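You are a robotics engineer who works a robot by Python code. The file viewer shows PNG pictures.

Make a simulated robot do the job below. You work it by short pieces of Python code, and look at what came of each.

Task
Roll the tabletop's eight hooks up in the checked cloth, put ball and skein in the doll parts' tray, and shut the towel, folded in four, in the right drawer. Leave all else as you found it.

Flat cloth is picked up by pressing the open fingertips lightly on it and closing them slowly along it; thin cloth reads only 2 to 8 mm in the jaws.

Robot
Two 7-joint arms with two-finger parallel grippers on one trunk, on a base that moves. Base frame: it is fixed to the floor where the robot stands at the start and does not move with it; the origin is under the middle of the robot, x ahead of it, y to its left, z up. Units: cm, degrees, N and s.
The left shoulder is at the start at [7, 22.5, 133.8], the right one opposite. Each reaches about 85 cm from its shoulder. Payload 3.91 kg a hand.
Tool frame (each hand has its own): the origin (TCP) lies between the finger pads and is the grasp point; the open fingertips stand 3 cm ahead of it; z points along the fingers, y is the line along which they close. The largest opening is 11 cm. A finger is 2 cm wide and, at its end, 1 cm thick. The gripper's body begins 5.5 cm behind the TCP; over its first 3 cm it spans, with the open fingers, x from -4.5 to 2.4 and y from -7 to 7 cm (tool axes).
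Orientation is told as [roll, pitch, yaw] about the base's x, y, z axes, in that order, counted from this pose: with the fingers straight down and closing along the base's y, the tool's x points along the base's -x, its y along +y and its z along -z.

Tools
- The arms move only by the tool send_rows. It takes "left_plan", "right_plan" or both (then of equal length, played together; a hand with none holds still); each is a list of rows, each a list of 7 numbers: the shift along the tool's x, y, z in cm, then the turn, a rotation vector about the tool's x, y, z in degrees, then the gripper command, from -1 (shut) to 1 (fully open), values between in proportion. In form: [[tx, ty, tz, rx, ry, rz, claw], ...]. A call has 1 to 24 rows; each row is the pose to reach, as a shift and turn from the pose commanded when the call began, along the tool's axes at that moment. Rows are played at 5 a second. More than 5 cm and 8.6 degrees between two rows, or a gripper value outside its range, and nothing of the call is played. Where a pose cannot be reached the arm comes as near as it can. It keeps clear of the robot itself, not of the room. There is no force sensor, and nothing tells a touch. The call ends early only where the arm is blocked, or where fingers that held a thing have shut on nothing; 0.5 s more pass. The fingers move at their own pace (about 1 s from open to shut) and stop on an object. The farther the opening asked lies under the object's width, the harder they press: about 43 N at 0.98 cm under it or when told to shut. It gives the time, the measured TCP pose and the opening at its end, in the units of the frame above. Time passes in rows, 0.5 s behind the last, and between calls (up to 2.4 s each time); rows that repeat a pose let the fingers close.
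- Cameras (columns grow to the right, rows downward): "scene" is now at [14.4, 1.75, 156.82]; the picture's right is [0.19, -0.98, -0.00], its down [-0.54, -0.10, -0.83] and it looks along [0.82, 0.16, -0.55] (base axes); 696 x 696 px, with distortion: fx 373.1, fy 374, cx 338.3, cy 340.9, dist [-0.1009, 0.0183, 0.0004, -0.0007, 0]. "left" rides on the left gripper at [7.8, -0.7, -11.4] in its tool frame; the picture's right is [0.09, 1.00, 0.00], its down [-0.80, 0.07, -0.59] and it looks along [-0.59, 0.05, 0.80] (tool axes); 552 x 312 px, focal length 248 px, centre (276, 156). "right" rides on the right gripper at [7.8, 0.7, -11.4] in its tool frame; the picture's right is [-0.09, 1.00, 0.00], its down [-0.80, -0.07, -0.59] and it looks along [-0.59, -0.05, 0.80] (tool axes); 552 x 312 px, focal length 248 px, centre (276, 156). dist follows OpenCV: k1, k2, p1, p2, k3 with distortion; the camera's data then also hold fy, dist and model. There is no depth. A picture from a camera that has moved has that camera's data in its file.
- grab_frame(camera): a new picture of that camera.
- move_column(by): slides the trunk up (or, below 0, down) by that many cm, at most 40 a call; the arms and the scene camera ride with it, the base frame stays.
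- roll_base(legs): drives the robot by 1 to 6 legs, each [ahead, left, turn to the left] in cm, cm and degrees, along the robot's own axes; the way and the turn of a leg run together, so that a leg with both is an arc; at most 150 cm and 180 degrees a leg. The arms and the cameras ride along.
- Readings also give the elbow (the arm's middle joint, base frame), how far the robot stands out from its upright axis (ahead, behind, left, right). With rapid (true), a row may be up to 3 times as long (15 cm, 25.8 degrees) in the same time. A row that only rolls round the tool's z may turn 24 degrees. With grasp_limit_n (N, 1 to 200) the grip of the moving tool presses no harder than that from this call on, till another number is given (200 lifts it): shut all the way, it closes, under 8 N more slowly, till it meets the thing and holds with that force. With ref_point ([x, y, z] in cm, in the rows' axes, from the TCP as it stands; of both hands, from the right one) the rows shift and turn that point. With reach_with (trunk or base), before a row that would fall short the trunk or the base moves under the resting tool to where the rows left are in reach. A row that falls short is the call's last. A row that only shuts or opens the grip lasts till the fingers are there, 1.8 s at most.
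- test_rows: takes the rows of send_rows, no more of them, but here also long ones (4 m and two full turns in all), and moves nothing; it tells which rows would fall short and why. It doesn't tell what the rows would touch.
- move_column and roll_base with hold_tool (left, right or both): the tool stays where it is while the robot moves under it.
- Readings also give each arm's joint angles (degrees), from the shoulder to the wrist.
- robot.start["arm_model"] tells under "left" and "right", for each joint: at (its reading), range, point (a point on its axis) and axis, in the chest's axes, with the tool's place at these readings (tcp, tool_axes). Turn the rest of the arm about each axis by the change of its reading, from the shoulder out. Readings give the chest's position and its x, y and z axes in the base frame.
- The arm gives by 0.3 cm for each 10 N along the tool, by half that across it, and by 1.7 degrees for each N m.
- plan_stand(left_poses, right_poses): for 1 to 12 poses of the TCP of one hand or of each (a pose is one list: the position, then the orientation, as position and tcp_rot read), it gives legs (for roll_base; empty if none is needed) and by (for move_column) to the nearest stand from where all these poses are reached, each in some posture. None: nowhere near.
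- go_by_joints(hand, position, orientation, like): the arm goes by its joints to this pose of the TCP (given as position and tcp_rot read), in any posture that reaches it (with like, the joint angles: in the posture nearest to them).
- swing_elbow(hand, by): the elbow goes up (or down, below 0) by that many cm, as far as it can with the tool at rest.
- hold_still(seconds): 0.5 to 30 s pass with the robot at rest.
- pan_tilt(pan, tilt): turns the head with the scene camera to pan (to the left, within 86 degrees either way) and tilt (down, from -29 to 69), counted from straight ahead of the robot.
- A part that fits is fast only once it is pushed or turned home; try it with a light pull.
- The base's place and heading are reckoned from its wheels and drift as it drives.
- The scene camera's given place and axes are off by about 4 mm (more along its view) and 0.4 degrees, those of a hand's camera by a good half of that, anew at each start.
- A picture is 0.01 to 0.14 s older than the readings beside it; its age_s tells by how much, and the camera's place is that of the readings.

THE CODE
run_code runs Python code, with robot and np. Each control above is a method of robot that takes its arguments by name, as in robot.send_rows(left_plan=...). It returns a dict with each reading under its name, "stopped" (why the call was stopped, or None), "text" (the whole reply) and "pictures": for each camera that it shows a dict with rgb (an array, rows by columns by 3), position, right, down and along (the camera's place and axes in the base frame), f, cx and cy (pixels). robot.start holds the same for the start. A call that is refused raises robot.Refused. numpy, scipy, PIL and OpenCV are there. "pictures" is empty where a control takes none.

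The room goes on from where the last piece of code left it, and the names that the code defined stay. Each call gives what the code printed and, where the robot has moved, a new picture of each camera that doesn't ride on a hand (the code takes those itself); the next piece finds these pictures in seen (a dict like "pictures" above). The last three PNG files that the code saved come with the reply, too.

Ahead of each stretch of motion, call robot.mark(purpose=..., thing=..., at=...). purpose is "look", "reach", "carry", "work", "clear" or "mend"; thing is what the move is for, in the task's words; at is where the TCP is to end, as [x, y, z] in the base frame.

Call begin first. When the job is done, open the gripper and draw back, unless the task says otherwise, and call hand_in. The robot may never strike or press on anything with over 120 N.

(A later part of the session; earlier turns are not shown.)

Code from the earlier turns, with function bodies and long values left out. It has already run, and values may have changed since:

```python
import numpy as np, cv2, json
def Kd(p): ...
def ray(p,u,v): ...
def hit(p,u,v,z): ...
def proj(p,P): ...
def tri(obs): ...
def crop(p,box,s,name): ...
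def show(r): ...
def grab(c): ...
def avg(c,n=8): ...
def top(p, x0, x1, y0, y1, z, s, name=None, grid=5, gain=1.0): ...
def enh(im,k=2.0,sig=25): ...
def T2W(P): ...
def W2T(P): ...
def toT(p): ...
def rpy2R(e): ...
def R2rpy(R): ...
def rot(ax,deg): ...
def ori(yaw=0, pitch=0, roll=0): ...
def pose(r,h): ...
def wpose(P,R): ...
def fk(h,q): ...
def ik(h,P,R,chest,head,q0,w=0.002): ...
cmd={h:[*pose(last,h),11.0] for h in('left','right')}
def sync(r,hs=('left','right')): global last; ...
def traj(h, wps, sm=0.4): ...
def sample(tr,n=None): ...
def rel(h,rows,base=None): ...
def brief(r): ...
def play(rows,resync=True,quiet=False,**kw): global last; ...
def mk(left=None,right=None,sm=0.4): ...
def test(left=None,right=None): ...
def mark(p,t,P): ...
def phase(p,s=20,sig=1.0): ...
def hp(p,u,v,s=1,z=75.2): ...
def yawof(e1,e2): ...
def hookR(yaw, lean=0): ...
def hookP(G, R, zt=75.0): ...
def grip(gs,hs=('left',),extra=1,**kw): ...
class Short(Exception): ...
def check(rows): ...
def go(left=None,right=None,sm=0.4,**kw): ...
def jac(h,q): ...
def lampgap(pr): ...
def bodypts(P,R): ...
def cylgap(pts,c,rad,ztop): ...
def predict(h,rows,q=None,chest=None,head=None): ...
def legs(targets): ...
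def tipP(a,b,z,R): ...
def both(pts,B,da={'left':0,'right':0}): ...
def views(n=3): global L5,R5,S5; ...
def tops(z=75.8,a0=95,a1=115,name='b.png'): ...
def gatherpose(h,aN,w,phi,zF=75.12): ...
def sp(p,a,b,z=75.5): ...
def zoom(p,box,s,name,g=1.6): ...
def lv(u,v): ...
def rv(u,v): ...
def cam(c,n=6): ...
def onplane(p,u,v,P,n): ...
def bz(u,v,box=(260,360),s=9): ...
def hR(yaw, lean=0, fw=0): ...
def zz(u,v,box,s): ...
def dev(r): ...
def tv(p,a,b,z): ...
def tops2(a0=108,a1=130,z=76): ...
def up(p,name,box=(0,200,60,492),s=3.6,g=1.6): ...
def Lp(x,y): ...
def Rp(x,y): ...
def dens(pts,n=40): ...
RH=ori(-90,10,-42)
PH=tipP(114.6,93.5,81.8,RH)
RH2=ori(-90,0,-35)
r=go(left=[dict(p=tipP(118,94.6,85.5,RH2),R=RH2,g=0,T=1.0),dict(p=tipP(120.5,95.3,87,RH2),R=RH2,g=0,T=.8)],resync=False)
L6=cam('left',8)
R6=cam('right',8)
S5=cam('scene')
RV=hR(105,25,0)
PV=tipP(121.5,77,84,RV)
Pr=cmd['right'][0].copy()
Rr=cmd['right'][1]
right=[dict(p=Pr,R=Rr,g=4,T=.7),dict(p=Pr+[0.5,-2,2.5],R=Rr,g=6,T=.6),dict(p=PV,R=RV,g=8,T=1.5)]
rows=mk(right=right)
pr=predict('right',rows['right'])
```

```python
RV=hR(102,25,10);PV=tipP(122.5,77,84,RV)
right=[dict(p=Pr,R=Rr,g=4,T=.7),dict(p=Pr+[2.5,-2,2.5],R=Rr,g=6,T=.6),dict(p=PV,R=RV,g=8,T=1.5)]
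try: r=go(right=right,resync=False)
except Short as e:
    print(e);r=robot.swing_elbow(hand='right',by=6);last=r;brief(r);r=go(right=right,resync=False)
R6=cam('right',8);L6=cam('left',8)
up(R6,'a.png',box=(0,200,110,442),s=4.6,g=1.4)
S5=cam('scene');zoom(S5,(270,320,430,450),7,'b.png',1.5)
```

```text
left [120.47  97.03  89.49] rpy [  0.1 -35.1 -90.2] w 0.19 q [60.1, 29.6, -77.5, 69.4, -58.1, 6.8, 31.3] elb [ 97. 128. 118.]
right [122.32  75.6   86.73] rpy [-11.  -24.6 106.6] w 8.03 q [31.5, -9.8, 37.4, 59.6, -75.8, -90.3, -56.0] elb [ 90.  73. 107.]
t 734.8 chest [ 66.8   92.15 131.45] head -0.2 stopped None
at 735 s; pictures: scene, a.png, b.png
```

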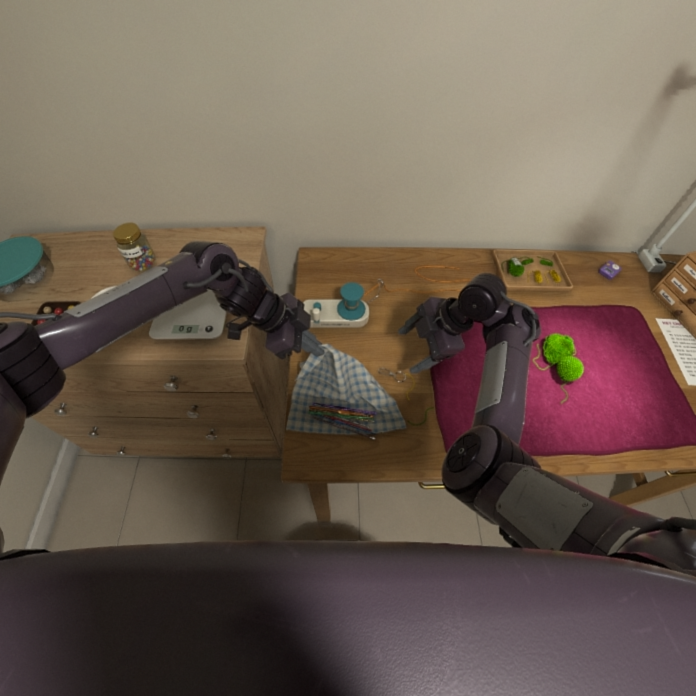

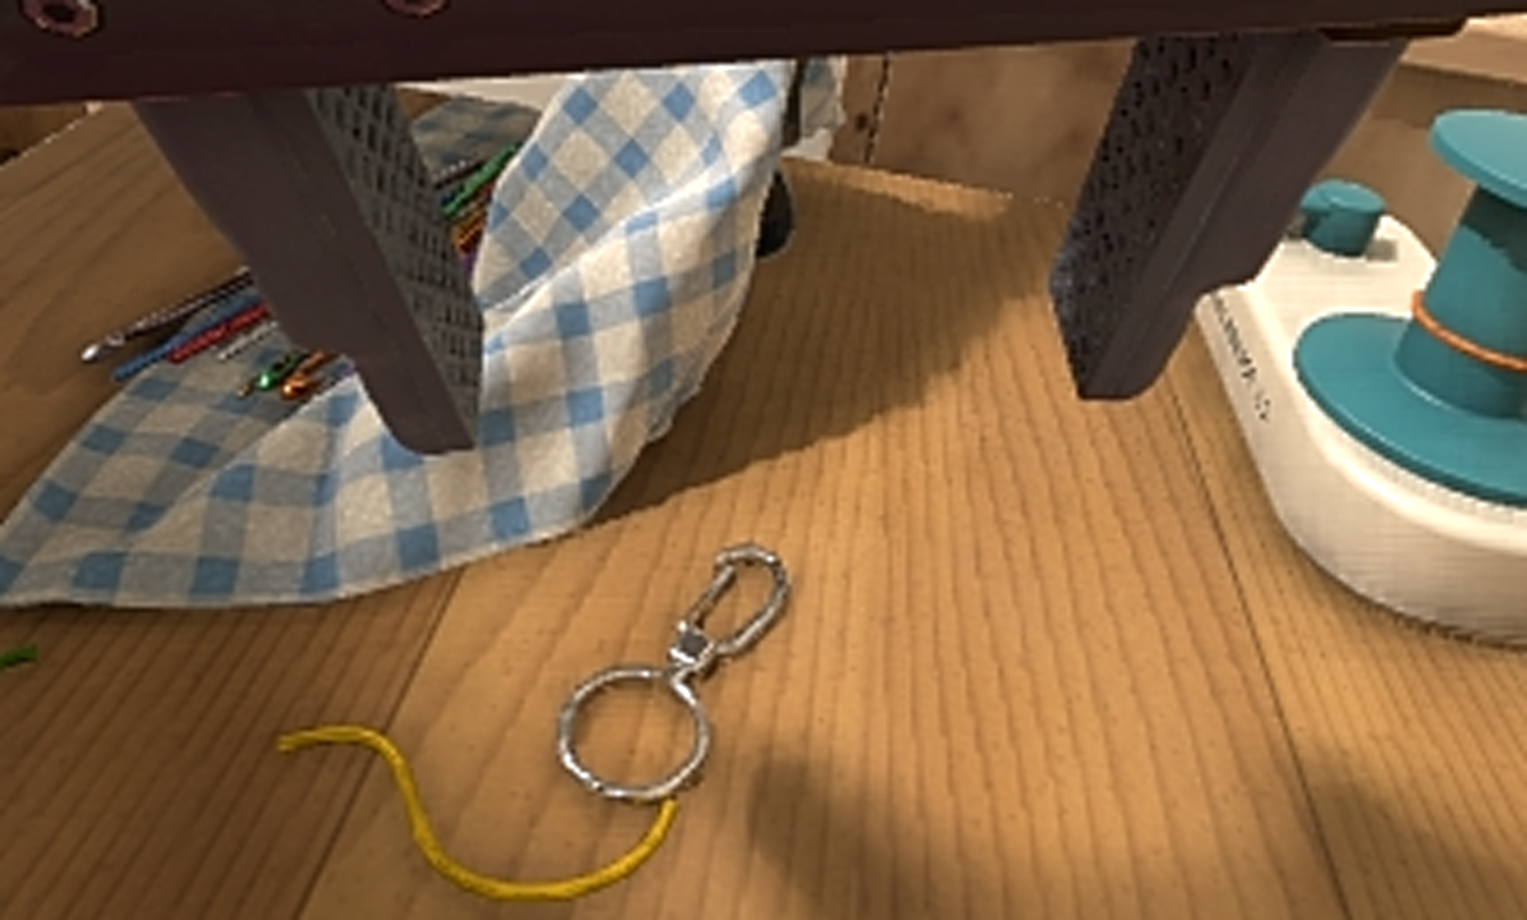

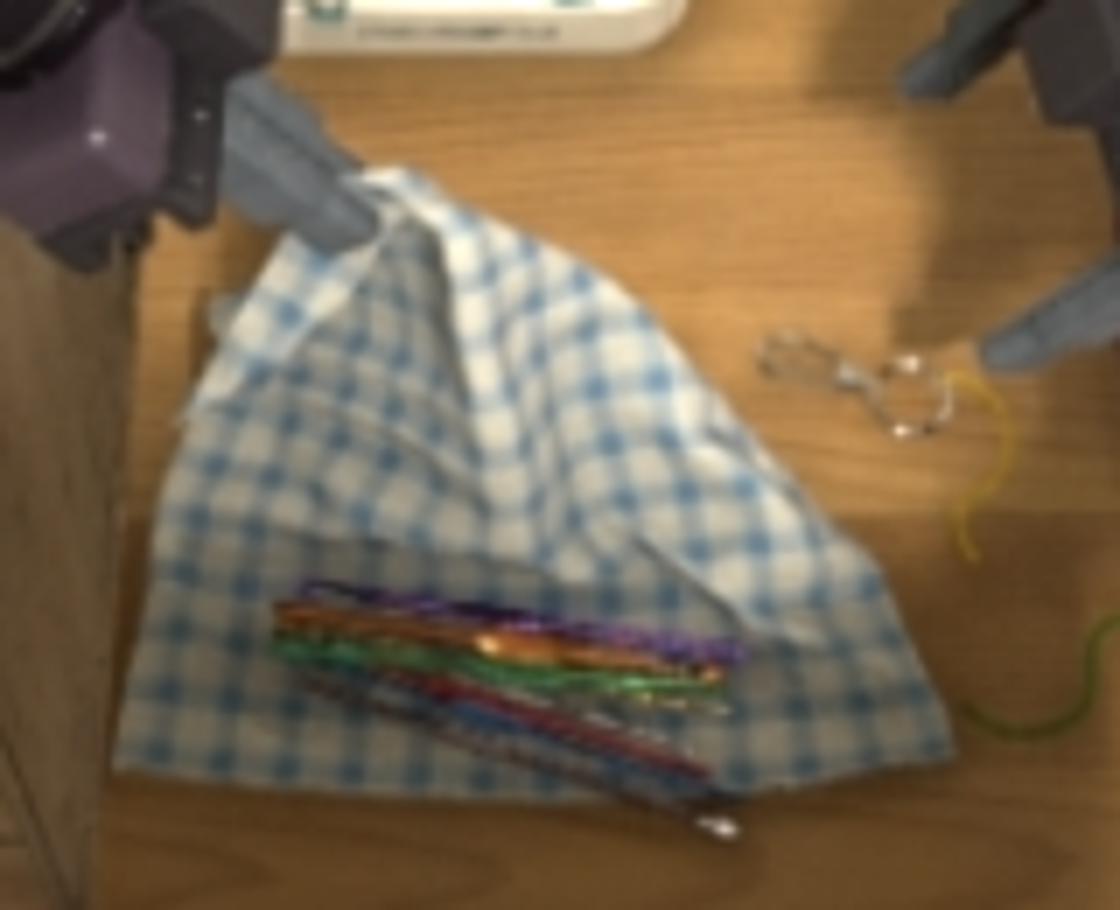

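```python
RH3=ori(-90,-10,-35)
mark('mend','checked cloth',tipP(111.5,99,85,RH3))
left=[dict(p=tipP(119,94,90.3,RH2),R=RH2,g=0,T=1.0),dict(p=tipP(115.5,96,89,RH2),R=RH2,g=0,T=.8),dict(p=tipP(111,99,84.5,RH3),R=RH3,g=0,T=1.2)]
r=go(left=left,resync=False)
R6=cam('right',8);L6=cam('left',8)
up(R6,'a.png',box=(0,200,110,442),s=4.6,g=1.4)
S5=cam('scene');zoom(S5,(270,330,430,450),7,'b.png',1.5)
```

```text
left [110.49 100.77  86.96] rpy [  9.8 -35.  -89.9] w 0.19 q [43.7, 50.4, -75.6, 100.5, -40.5, -8.8, 33.2] elb [ 88. 137. 117.]
right [122.26  75.65  86.72] rpy [-11.  -24.5 106.5] w 8.03 q [31.4, -9.7, 37.1, 59.6, -75.7, -90.0, -55.9] elb [ 90.  74. 107.]
t 738.4 chest [ 66.71  92.2  131.45] head -0.2 stopped None
at 738 s; pictures: scene, a.png, b.png
```

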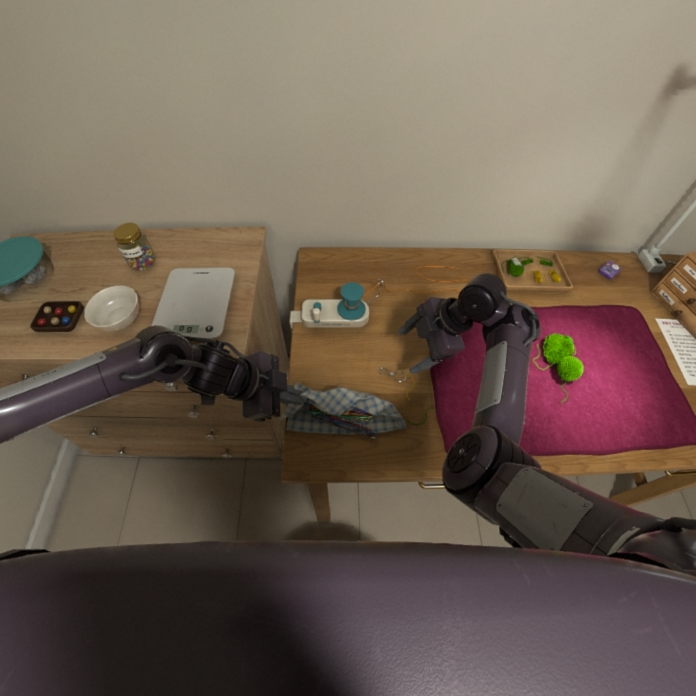

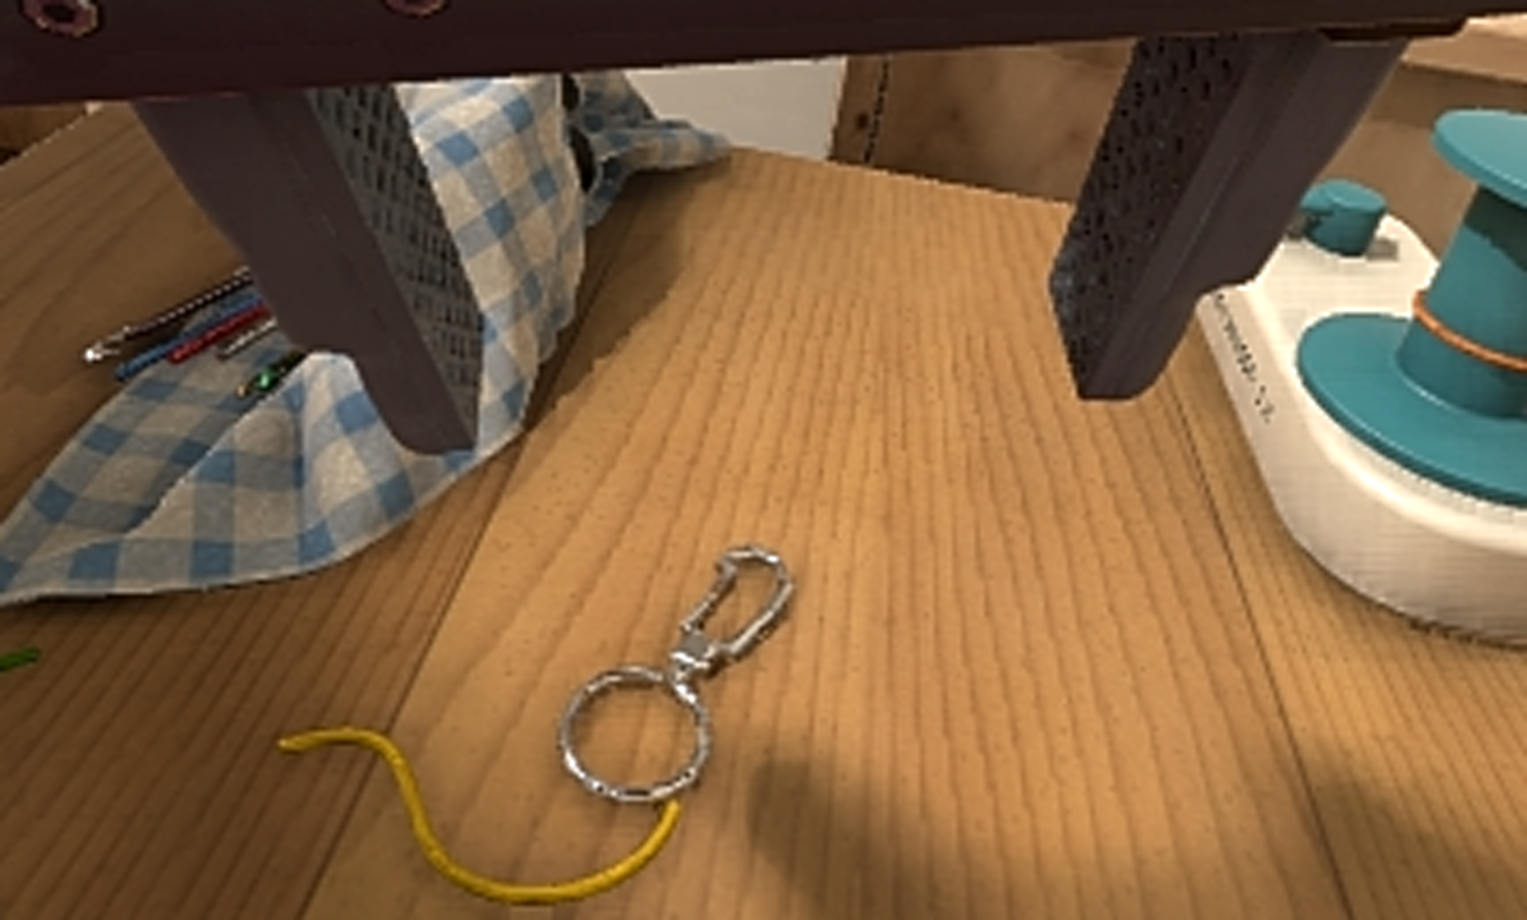

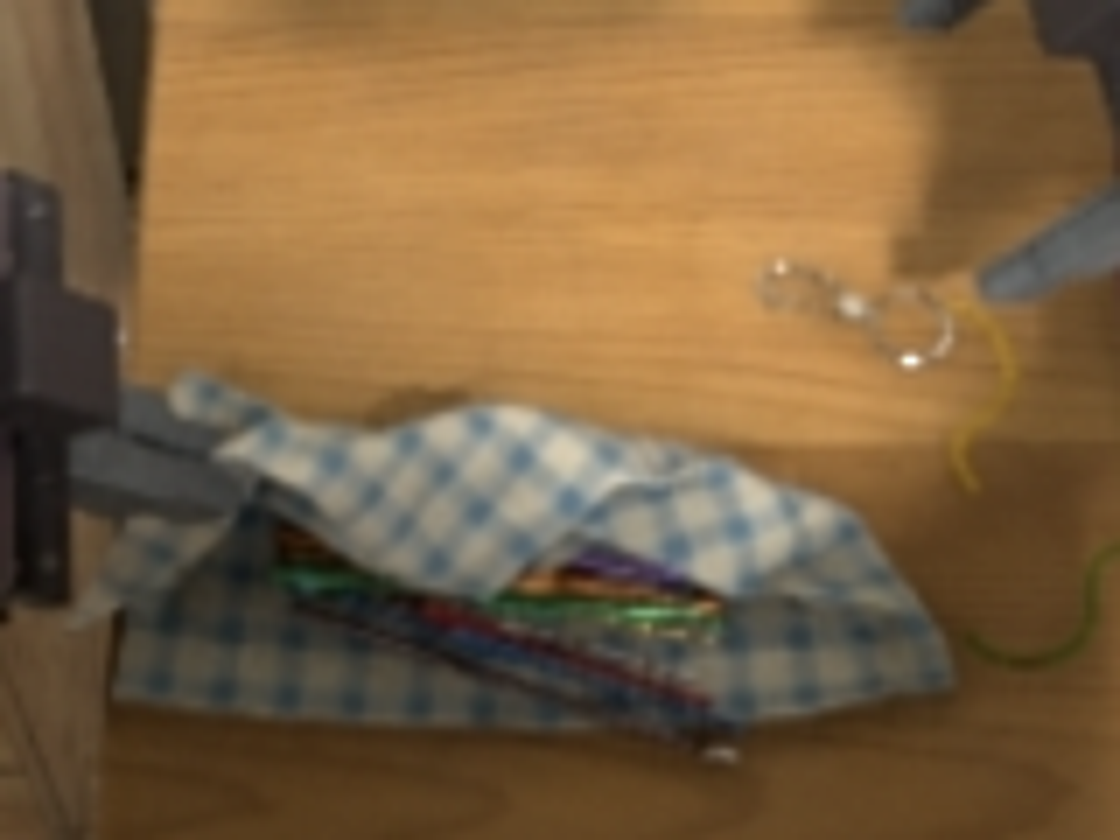

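```python
for yaw,lean,fw,P in[(135,20,0,(119,86,82)),(135,20,15,(119,86,82)),(150,15,20,(119,87,82)),(130,25,20,(119,85,82)),(140,20,25,(120,86,82))]:
    RV=hR(yaw,lean,fw);PV=tipP(*P,RV)
    rows=mk(right=[dict(p=PV,R=RV,g=8,T=1.5)]);pr=predict('right',rows['right']);print(yaw,lean,fw,pr[-1][0].round(),round(pr[-1][2],2),(PV+RV@np.array([7.8,.7,-11.4])).round(1))
    test(right=[dict(p=PV,R=RV,g=8,T=1.5)])
```

```text
135 20 0 [ 40.  -9.  14.  37. -68. -93. -69.] 0.0 [127.2  76.8  92.9]
10 rows: every row is in reach
135 20 15 [ 30.  -9.  18.  52. -77. -83. -72.] 0.0 [125.2  74.9  92.3]
10 rows: every row is in reach
150 15 20 [ 30.  -8.  13.  52. -78. -79. -82.] 0.0 [126.4  77.3  92.9]
10 rows: every row is in reach
130 25 20 [ 30.  -9.  26.  52. -80. -81. -73.] 0.0 [124.4  72.4  90.9]
10 rows: every row is in reach
140 20 25 [ 30.  -7.  19.  52. -77. -74. -82.] 0.0 [126.   74.1  91.6]
10 rows: every row is in reach
at 738 s; pictures: scene
```

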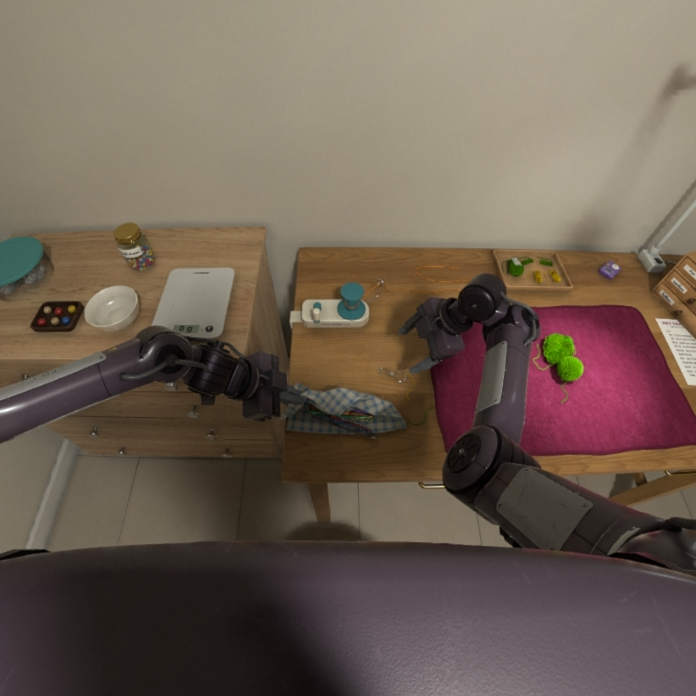

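```python
RV=hR(155,24,12);PV=tipP(119,88,81,RV)
mark('reach','checked cloth',PV)
rows=mk(right=[dict(p=PV,R=RV,g=8,T=1.8)]);pr=predict('right',rows['right']);print(pr[-1][0].round(),round(pr[-1][2],2),(PV+RV@np.array([7.8,.7,-11.4])).round(1))
r=go(right=[dict(p=PV,R=RV,g=8,T=1.8)],resync=False)
R6=cam('right',8);L6=cam('left',8)
up(R6,'a.png',box=(0,200,110,442),s=4.6,g=1.6)
S5=cam('scene')
```

```text
[ 46.  -7.  12.  24. -65. -83. -96.] 0.0 [129.6  80.   90.6]
left [110.48 100.8   86.95] rpy [  9.8 -35.  -89.9] w 0.19 q [43.7, 50.4, -75.6, 100.5, -40.6, -8.8, 33.2] elb [ 88. 137. 117.]
right [119.83  86.98  83.75] rpy [-13.2 -23.6 160.1] w 8.03 q [43.1, -8.2, 16.0, 29.1, -66.2, -87.3, -95.2] elb [ 95.  73. 111.]
t 741.5 chest [ 66.76  92.24 131.45] head -0.2 stopped None
at 742 s; pictures: scene, a.png
```

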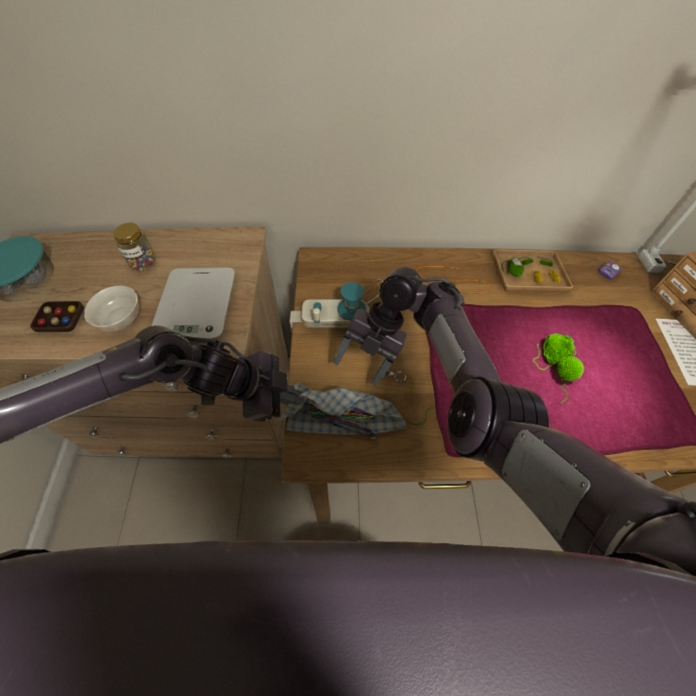

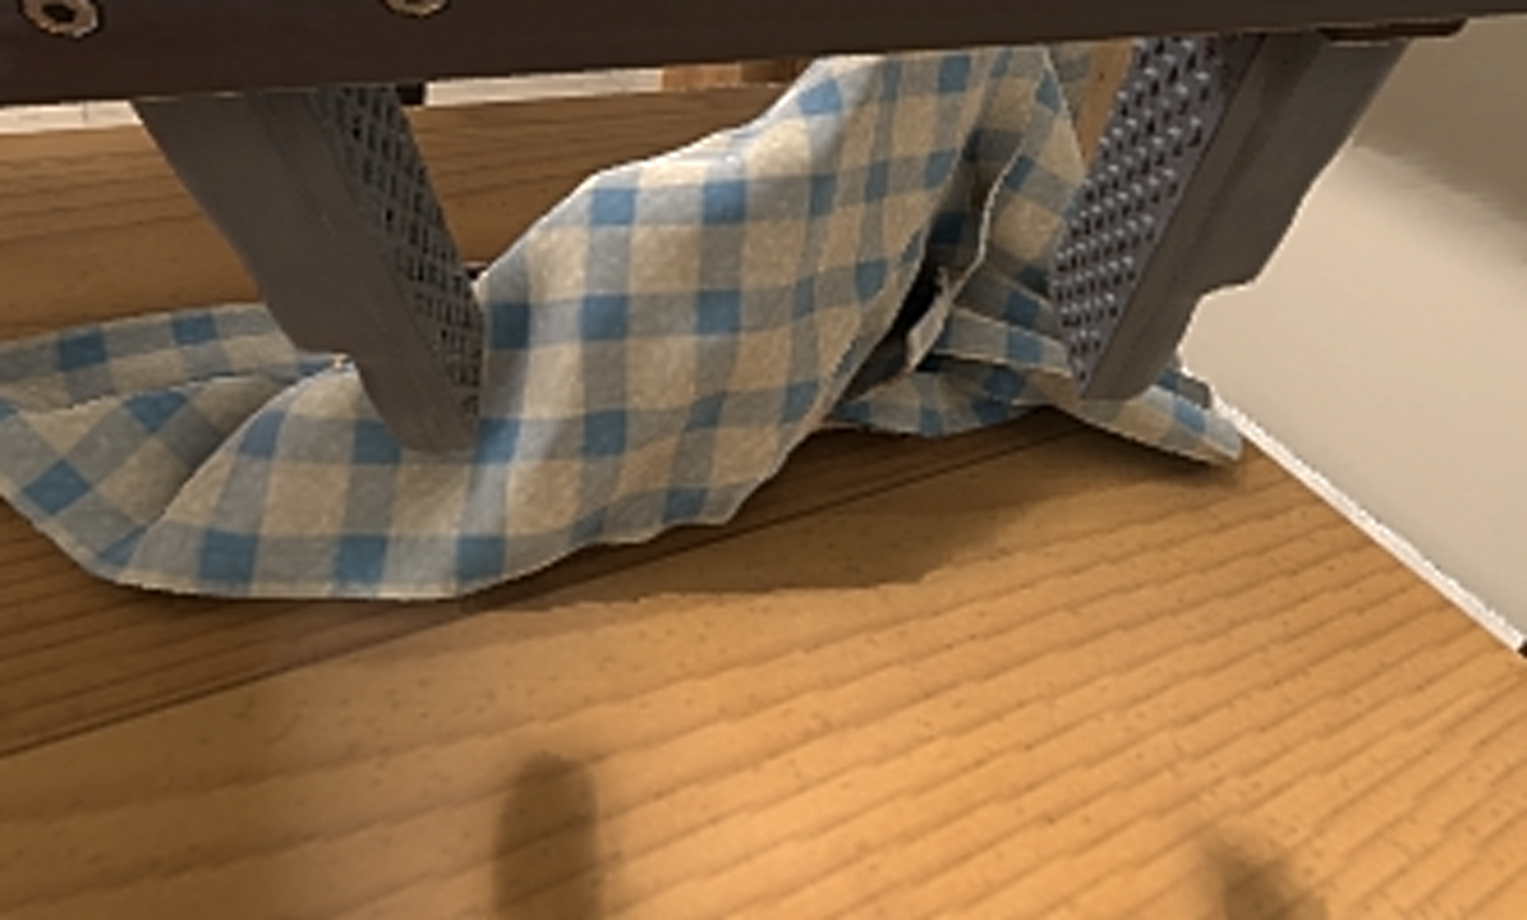

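```python
R6=cam('right',16)
up(R6,'a.png',box=(75,195,200,295),s=11,g=2.2)
```

```text
at 742 s; pictures: a.png
```

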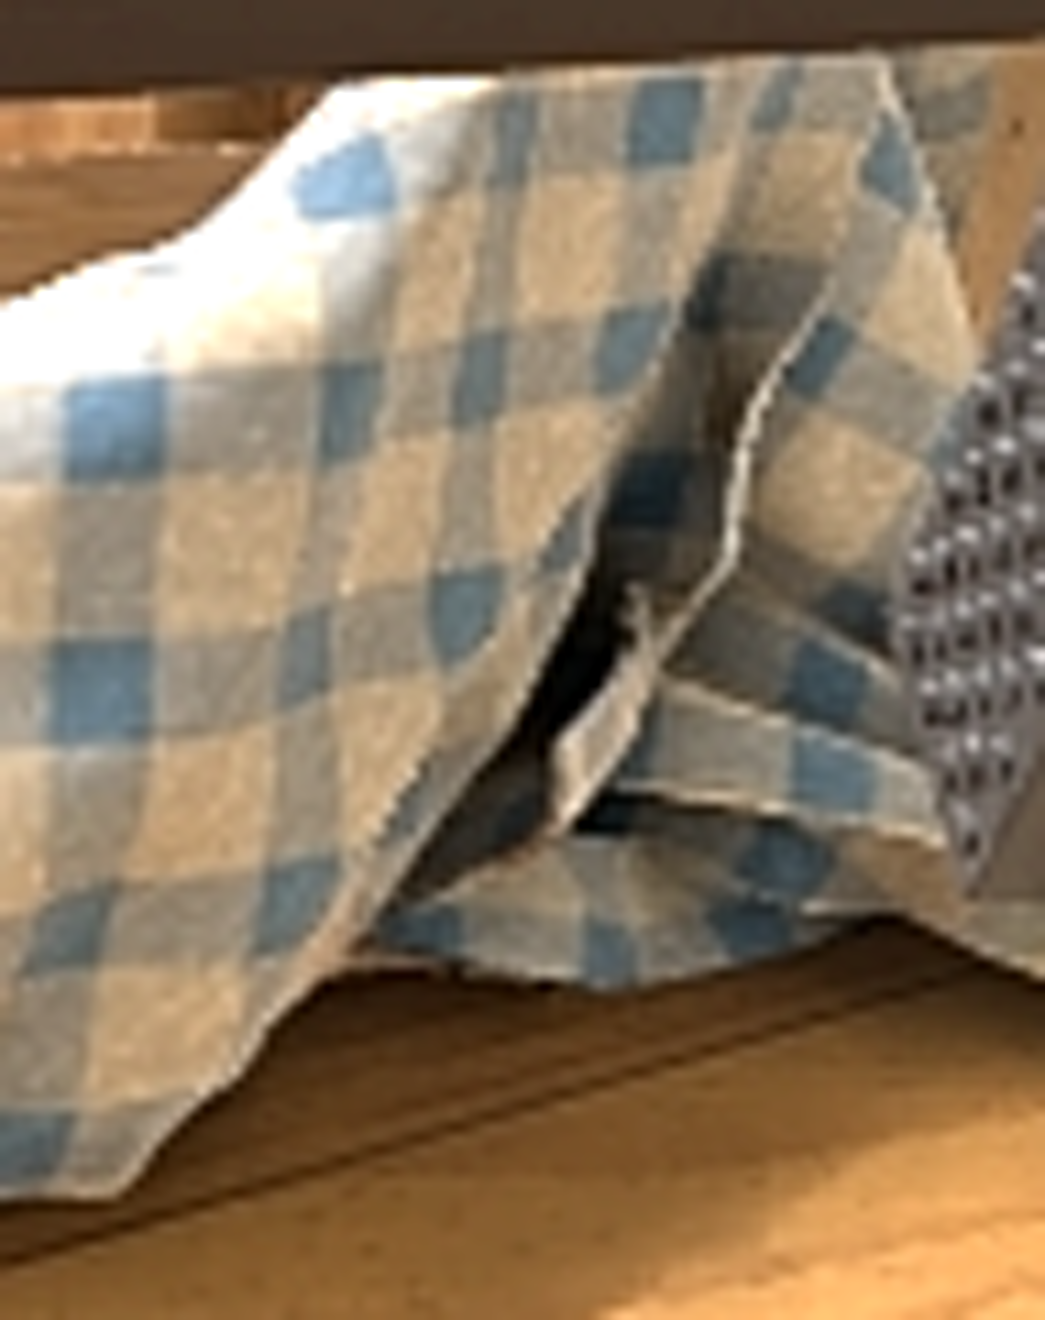

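```python
Ra=R6
def Ap(x,y): return (295-x/11-.5,195-y/11-.5)
for q in[(740,500),(650,670),(560,830),(880,60)]:
    print(q,[(Ra['position']+ray(Ra,*Ap(*q))*d).round(1) for d in(19,21,23)])
RV=hR(160,26,12);PV=tipP(119,91,79.5,RV)
rows=mk(right=[dict(p=PV,R=RV,g=4,T=1.0)]);pr=predict('right',rows['right']);print(pr[-1][0].round(),round(pr[-1][2],2),(PV+RV@np.array([7.8,.7,-11.4])).round(1))
r=go(right=[dict(p=PV,R=RV,g=4,T=1.0)],resync=False)
R6=cam('right',12)
up(R6,'a.png',box=(40,200,200,340),s=8,g=2.2)
```

```text
(740, 500) [array([118.1,  92.4,  82.1]), array([116.9,  93.7,  81.2]), array([115.7,  95. ,  80.3])]
(650, 670) [array([118.4,  91.7,  80.9]), array([117.2,  93. ,  79.9]), array([116. ,  94.3,  78.9])]
(560, 830) [array([118.6,  91.1,  79.9]), array([117.5,  92.3,  78.8]), array([116.3,  93.5,  77.6])]
(880, 60) [array([117.4,  93.2,  84.9]), array([116.1,  94.7,  84.3]), array([114.8,  96.1,  83.7])]
[  51.  -10.   10.   12.  -43.  -80. -118.] 0.0 [130.6  83.9  88.7]
left [110.48 100.79  86.95] rpy [  9.8 -35.1 -89.9] w 0.19 q [43.7, 50.3, -75.6, 100.5, -40.6, -8.8, 33.2] elb [ 88. 137. 117.]
right [119.99  89.96  82.19] rpy [-13.1 -25.2 165.7] w 4.03 q [48.5, -9.6, 10.5, 17.3, -48.6, -82.4, -112.7] elb [ 97.  74. 113.]
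t 744.0 chest [ 66.77  92.26 131.49] head -0.2 stopped None
at 744 s; pictures: scene, a.png
```

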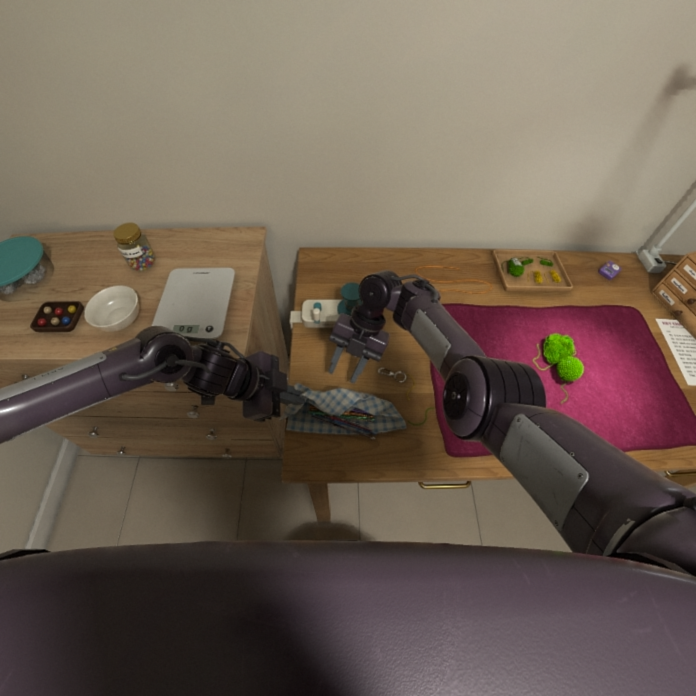

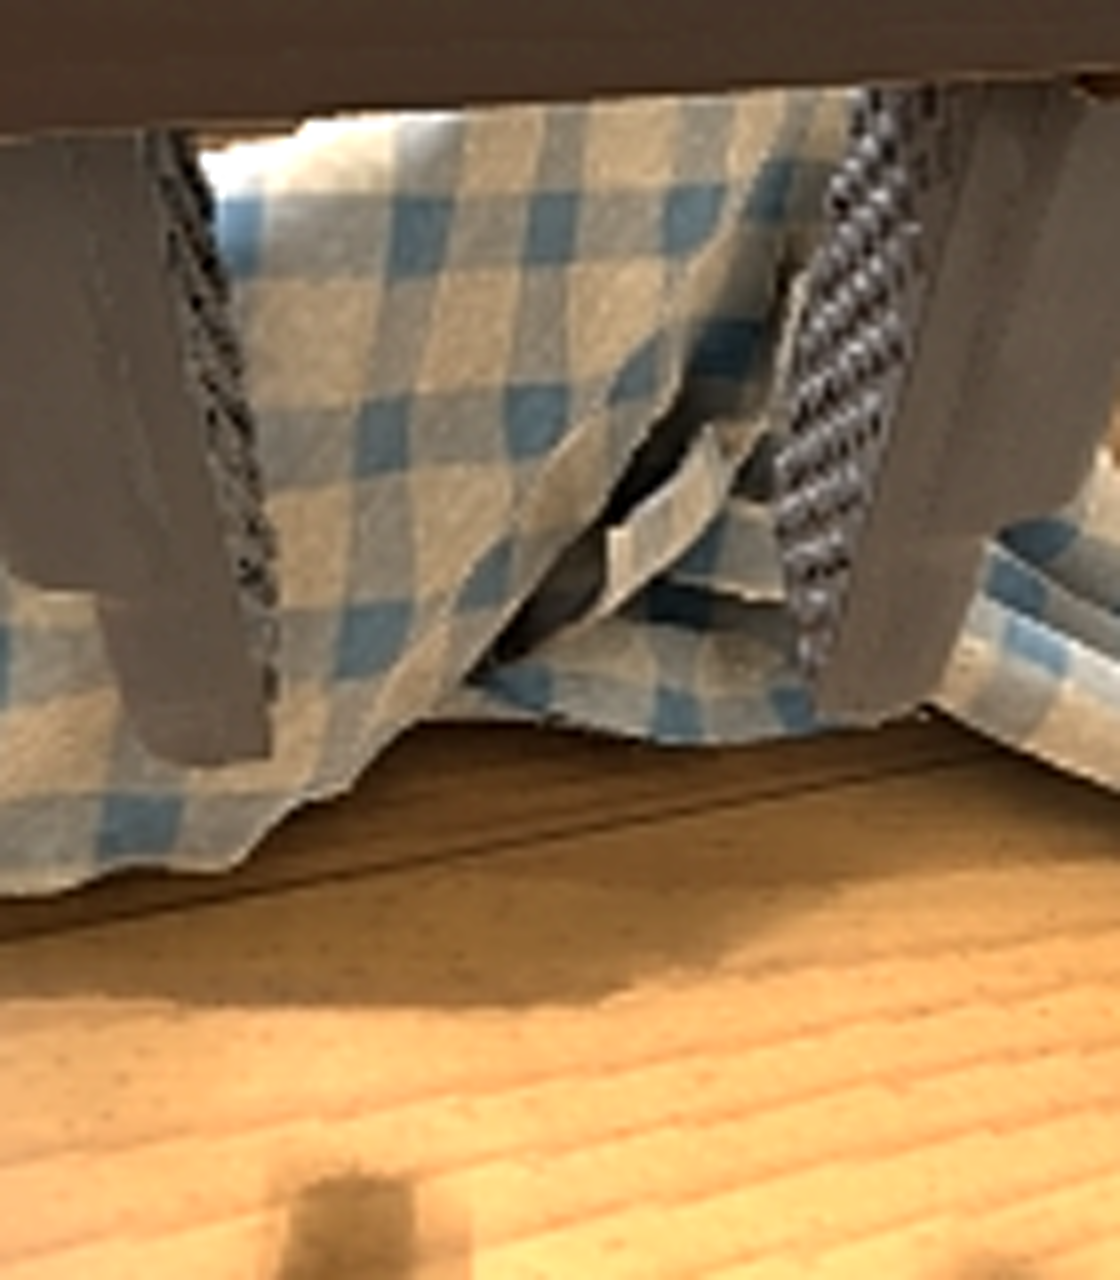

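```python
def Bp(x,y): return (340-x/8-.5,200-y/8-.5)
for n,a,b in[('tip',(635,590),(712,425)),('cornerL',(555,745),(610,528)),('bottom',(560,830),(608,610)),('hem',(652,668),(730,468)),('blue',(465,615),(535,420)),('blue2',(640,490),(725,348)),('edge',(120,1195),(228,868)),('base',(610,955),(675,712)),('fold',(590,560),(665,408))]:
    X,e=tri([(Ra,*Ap(*a)),(R6,*Bp(*b))]);print(n,X.round(1),round(e[0],2))
```

```text
tip [114.2  95.7  78.3] 0.01
cornerL [116.1  93.4  78.3] 0.0
bottom [116.4  93.4  77.6] 0.06
hem [114.9  95.6  78. ] 0.11
blue [115.4  92.7  79.3] 0.01
blue2 [113.5  96.1  78.9] 0.0
edge [116.8  89.5  75.3] 0.0
base [116.1  94.7  75.8] 0.01
fold [114.2  95.   78.6] 0.08
at 744 s; pictures: none, as the robot has not moved
```

```python
RV=hR(140,32,6);PV=tipP(115.75,94.3,77.3,RV)
mark('mend','checked cloth',PV)
w=[dict(p=PV-2.8*RV[:,2]+np.array([.9,-.7,-.8]),R=RV,g=1.9,T=1.1),dict(p=PV,R=RV,g=1.9,T=1.0)]
r=go(right=w,resync=False)
R6=cam('right',12)
up(R6,'a.png',box=(40,200,200,340),s=7,g=2.2)
```

```text
left [110.48 100.8   86.95] rpy [  9.8 -35.1 -89.9] w 0.19 q [43.7, 50.3, -75.6, 100.5, -40.6, -8.8, 33.2] elb [ 88. 137. 117.]
right [116.68  93.    79.86] rpy [ -7.1 -31.7 143.8] w 1.83 q [40.1, -12.5, 13.4, 25.0, -50.2, -81.6, -92.2] elb [ 94.  76. 110.]
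t 746.9 chest [ 66.74  92.27 131.49] head -0.2 stopped None
at 747 s; pictures: scene, a.png
```

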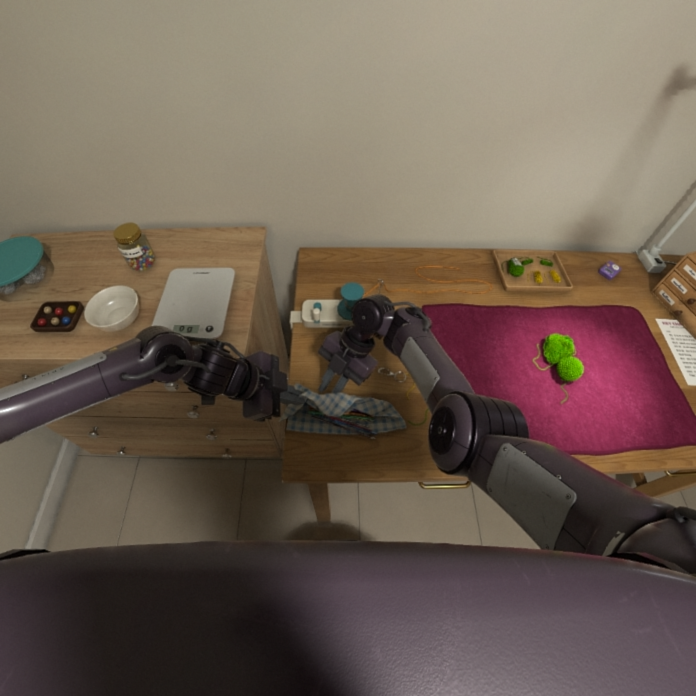

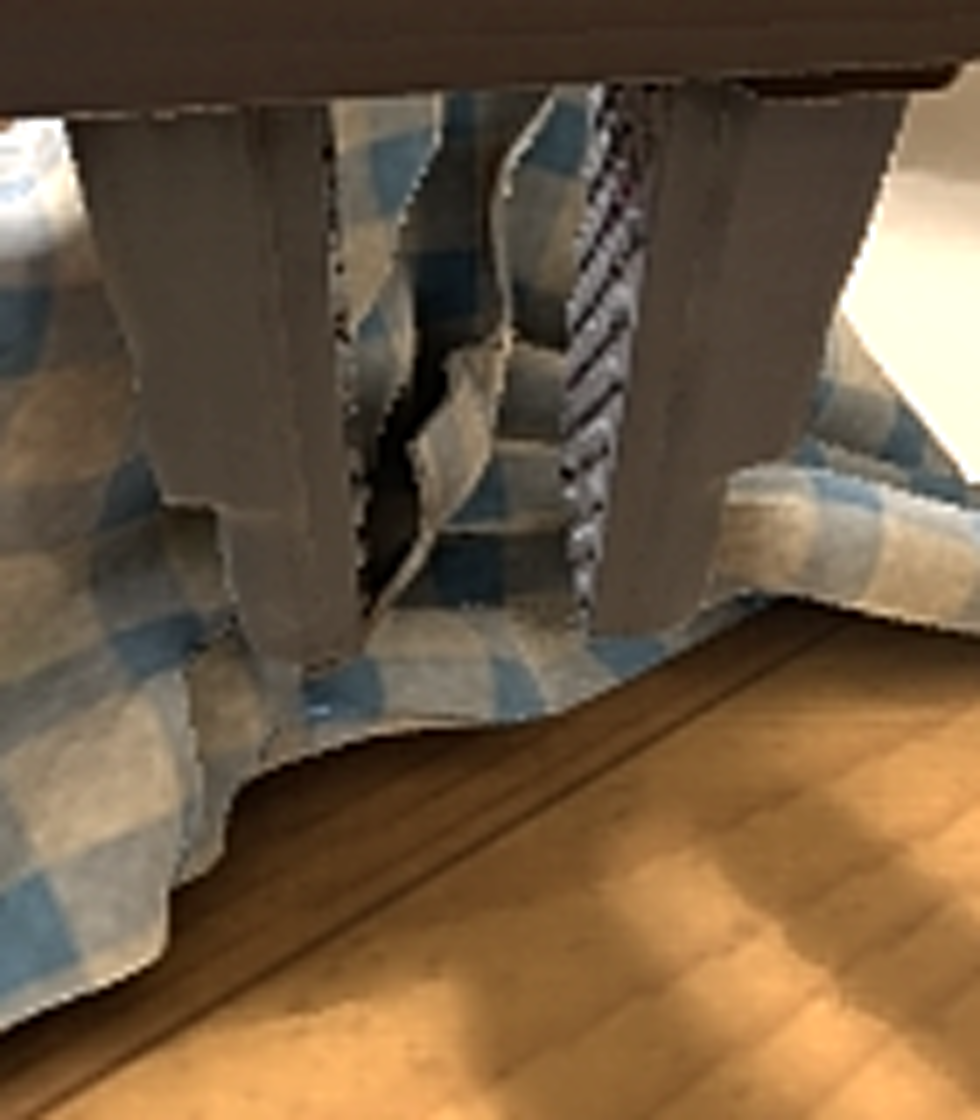

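```python
r=grip([0],hs=('right',),extra=1,quiet=True);print(r['right_width'])
RV2=hR(120,25,8)
left=[dict(p=tipP(113,98,86,RH3),R=RH3,g=0,T=1.0),dict(p=tipP(119,95.5,86.5,RH3),R=RH3,g=0,T=1.2)]
right=[dict(p=tipP(118.5,91.5,79.5,RV),R=RV,g=0,T=1.0),dict(p=tipP(122,86.5,82.5,RV2),R=RV2,g=0,T=1.2)]
r=go(left=left,right=right,resync=False);print(dev(r))
R6=cam('right',8);L6=cam('left',8)
up(R6,'a.png',box=(0,200,110,442),s=4.6,g=1.5);up(L6,'c.png',box=(0,200,110,442),s=4,g=1.8)
S5=cam('scene');zoom(S5,(270,330,430,450),7,'b.png',1.5)
```

```text
0.12
left [118.49  97.22  88.98] rpy [  9.8 -35.  -89.9] w 0.19 q [53.0, 37.7, -75.4, 85.0, -47.2, -5.1, 34.7] elb [ 93. 131. 117.]
right [122.2   85.19  85.26] rpy [ -8.4 -24.7 123.7] w 0.12 q [34.6, -12.0, 23.2, 48.4, -61.1, -88.8, -72.1] elb [ 91.  75. 108.]
t 751.5 chest [ 66.79  92.2  131.39] head -0.2 stopped None
[array([0.01, 0.03, 0.06]), array([-0.11, -0.02,  0.07])]
at 751 s; pictures: scene, a.png, c.png, b.png
```

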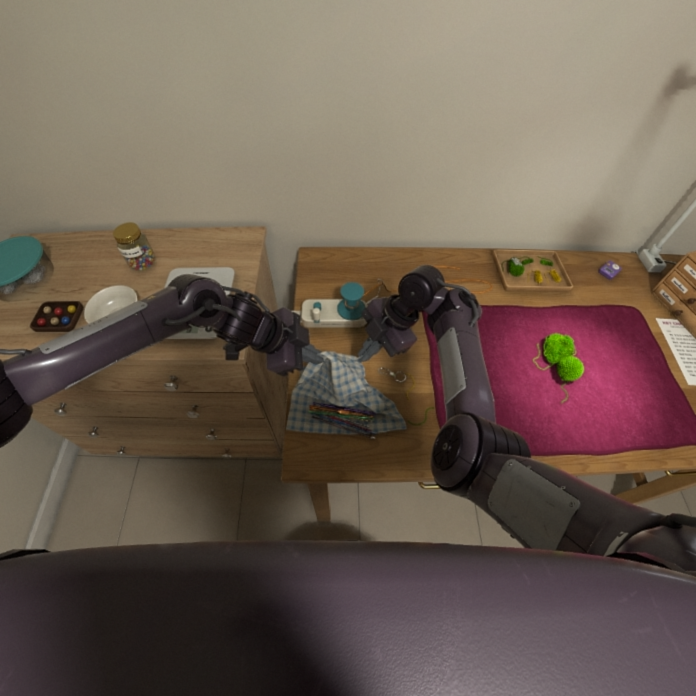

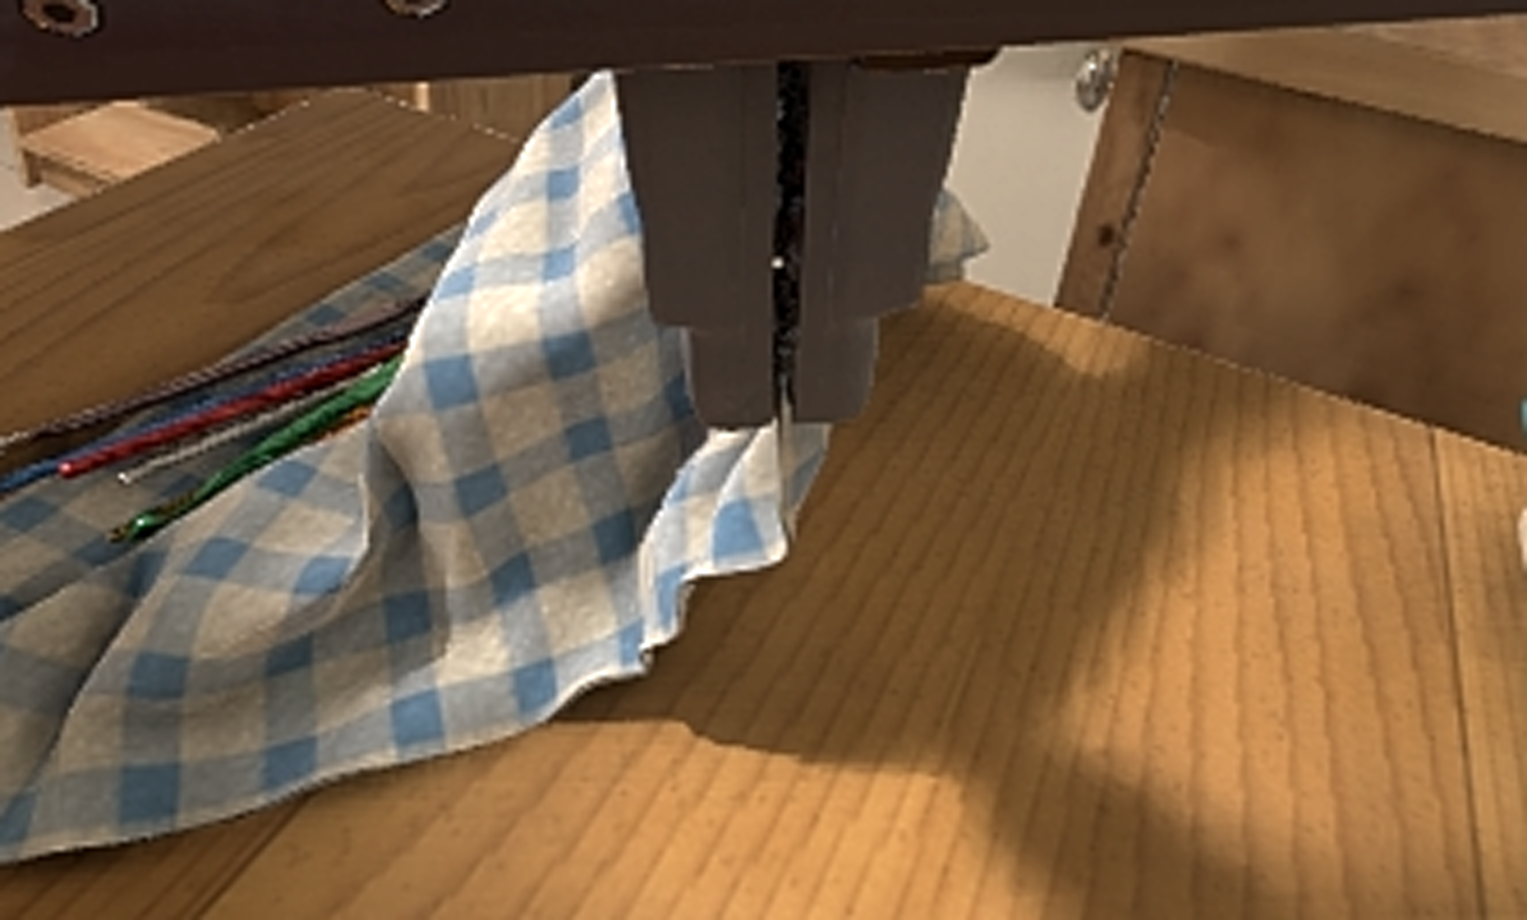

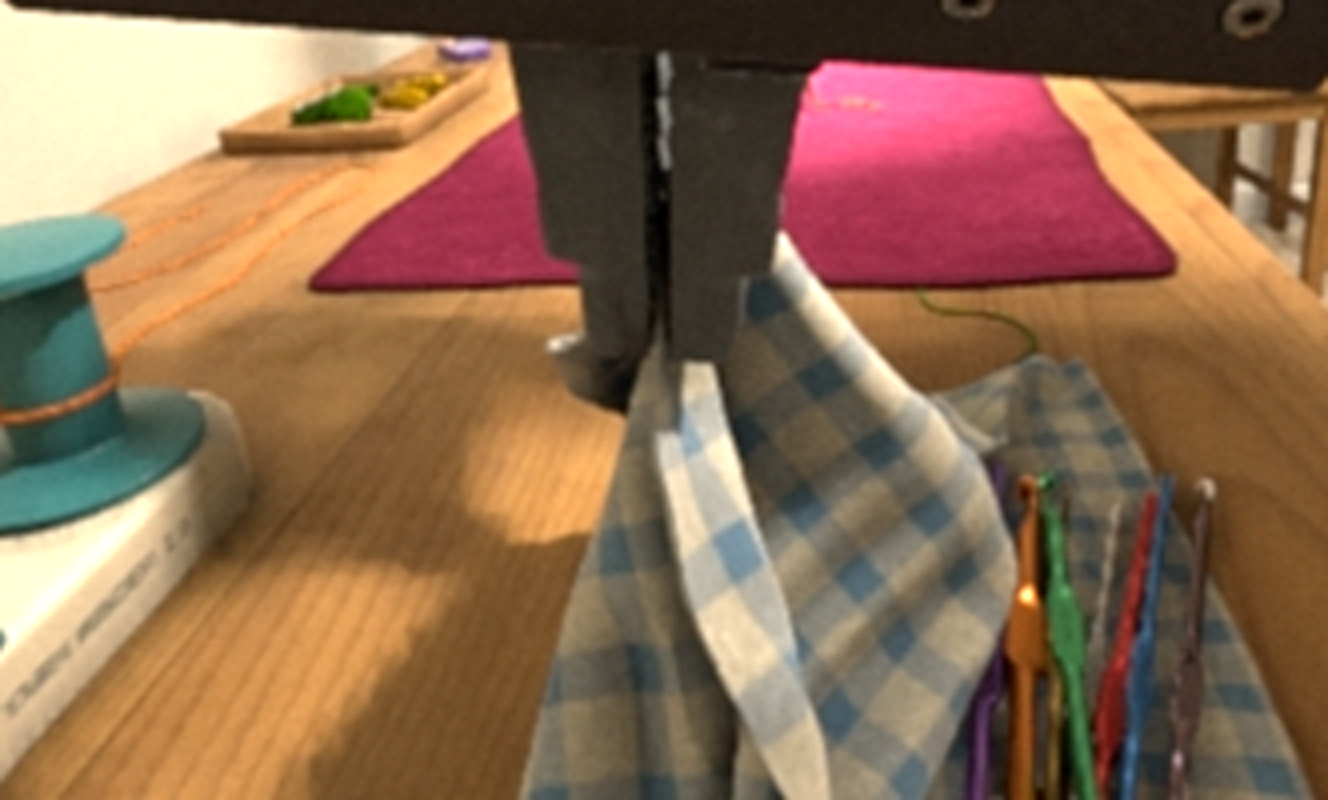

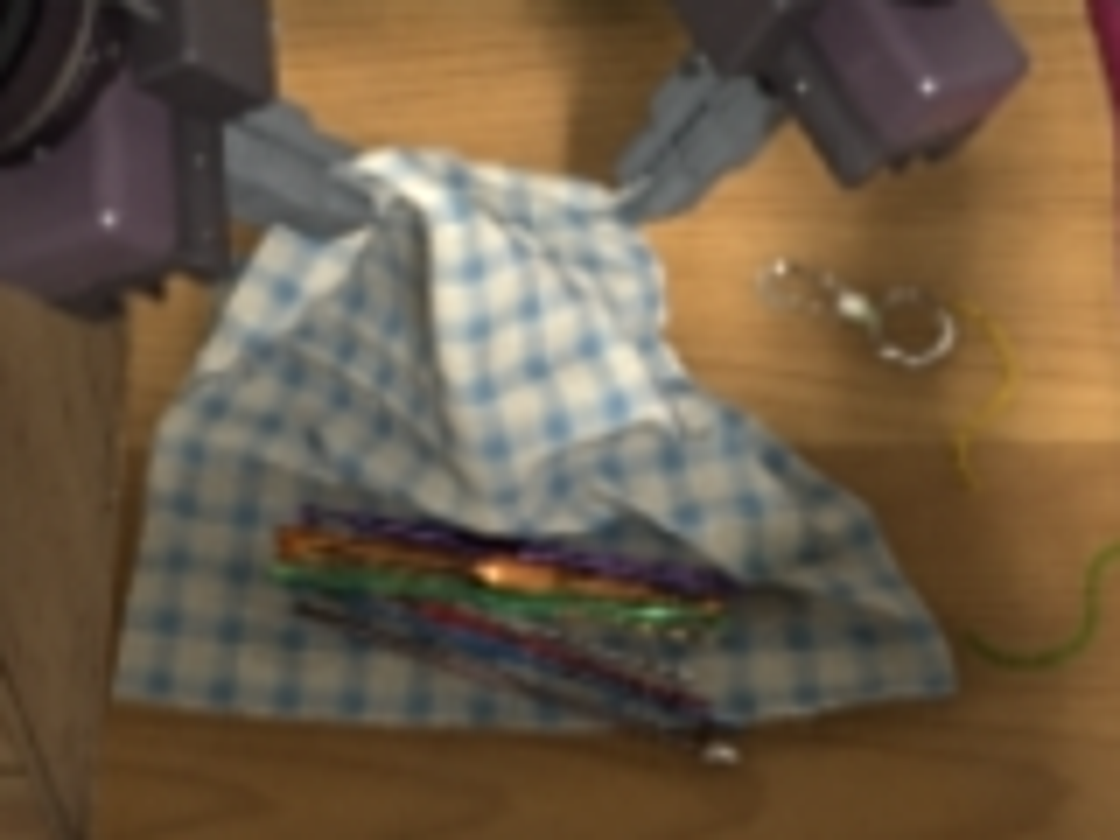

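```python
RLs=ori(-90,-20,-20);RRs=ori(90,-20,12)
mark('mend','checked cloth',tipP(127,79,76,RRs))
left=[dict(p=tipP(123,97.5,87,RLs),R=RLs,g=0,T=1.3),dict(p=tipP(128.5,98,84,RLs),R=RLs,g=0,T=1.0)]
right=[dict(p=tipP(124,82.5,87,RRs),R=RRs,g=0,T=1.3),dict(p=tipP(129,82,84,RRs),R=RRs,g=0,T=1.0)]
r=go(left=left,right=right,resync=False);print(dev(r))
R6=cam('right',8);L6=cam('left',8)
up(R6,'a.png',box=(0,200,110,442),s=4,g=1.5);up(L6,'c.png',box=(0,200,110,442),s=4,g=1.8)
S5=cam('scene');zoom(S5,(270,320,430,450),7,'b.png',1.5)
```

```text
left [127.46  98.6   86.68] rpy [ 20.  -20.2 -90.1] w 0.19 q [58.9, 25.7, -79.5, 66.9, -45.3, -17.1, 28.3] elb [ 97. 126. 117.]
right [127.85  81.65  86.89] rpy [-20.2 -12.4  90.4] w 0.12 q [24.1, 2.3, -9.0, 70.1, -38.2, -66.3, -41.0] elb [ 87.  69. 105.]
t 755.0 chest [ 66.82  92.15 131.43] head -0.2 stopped None
[array([-0.02, -0.37,  0.03]), array([-0.12,  0.24,  0.13])]
at 755 s; pictures: scene, a.png, c.png, b.png
```

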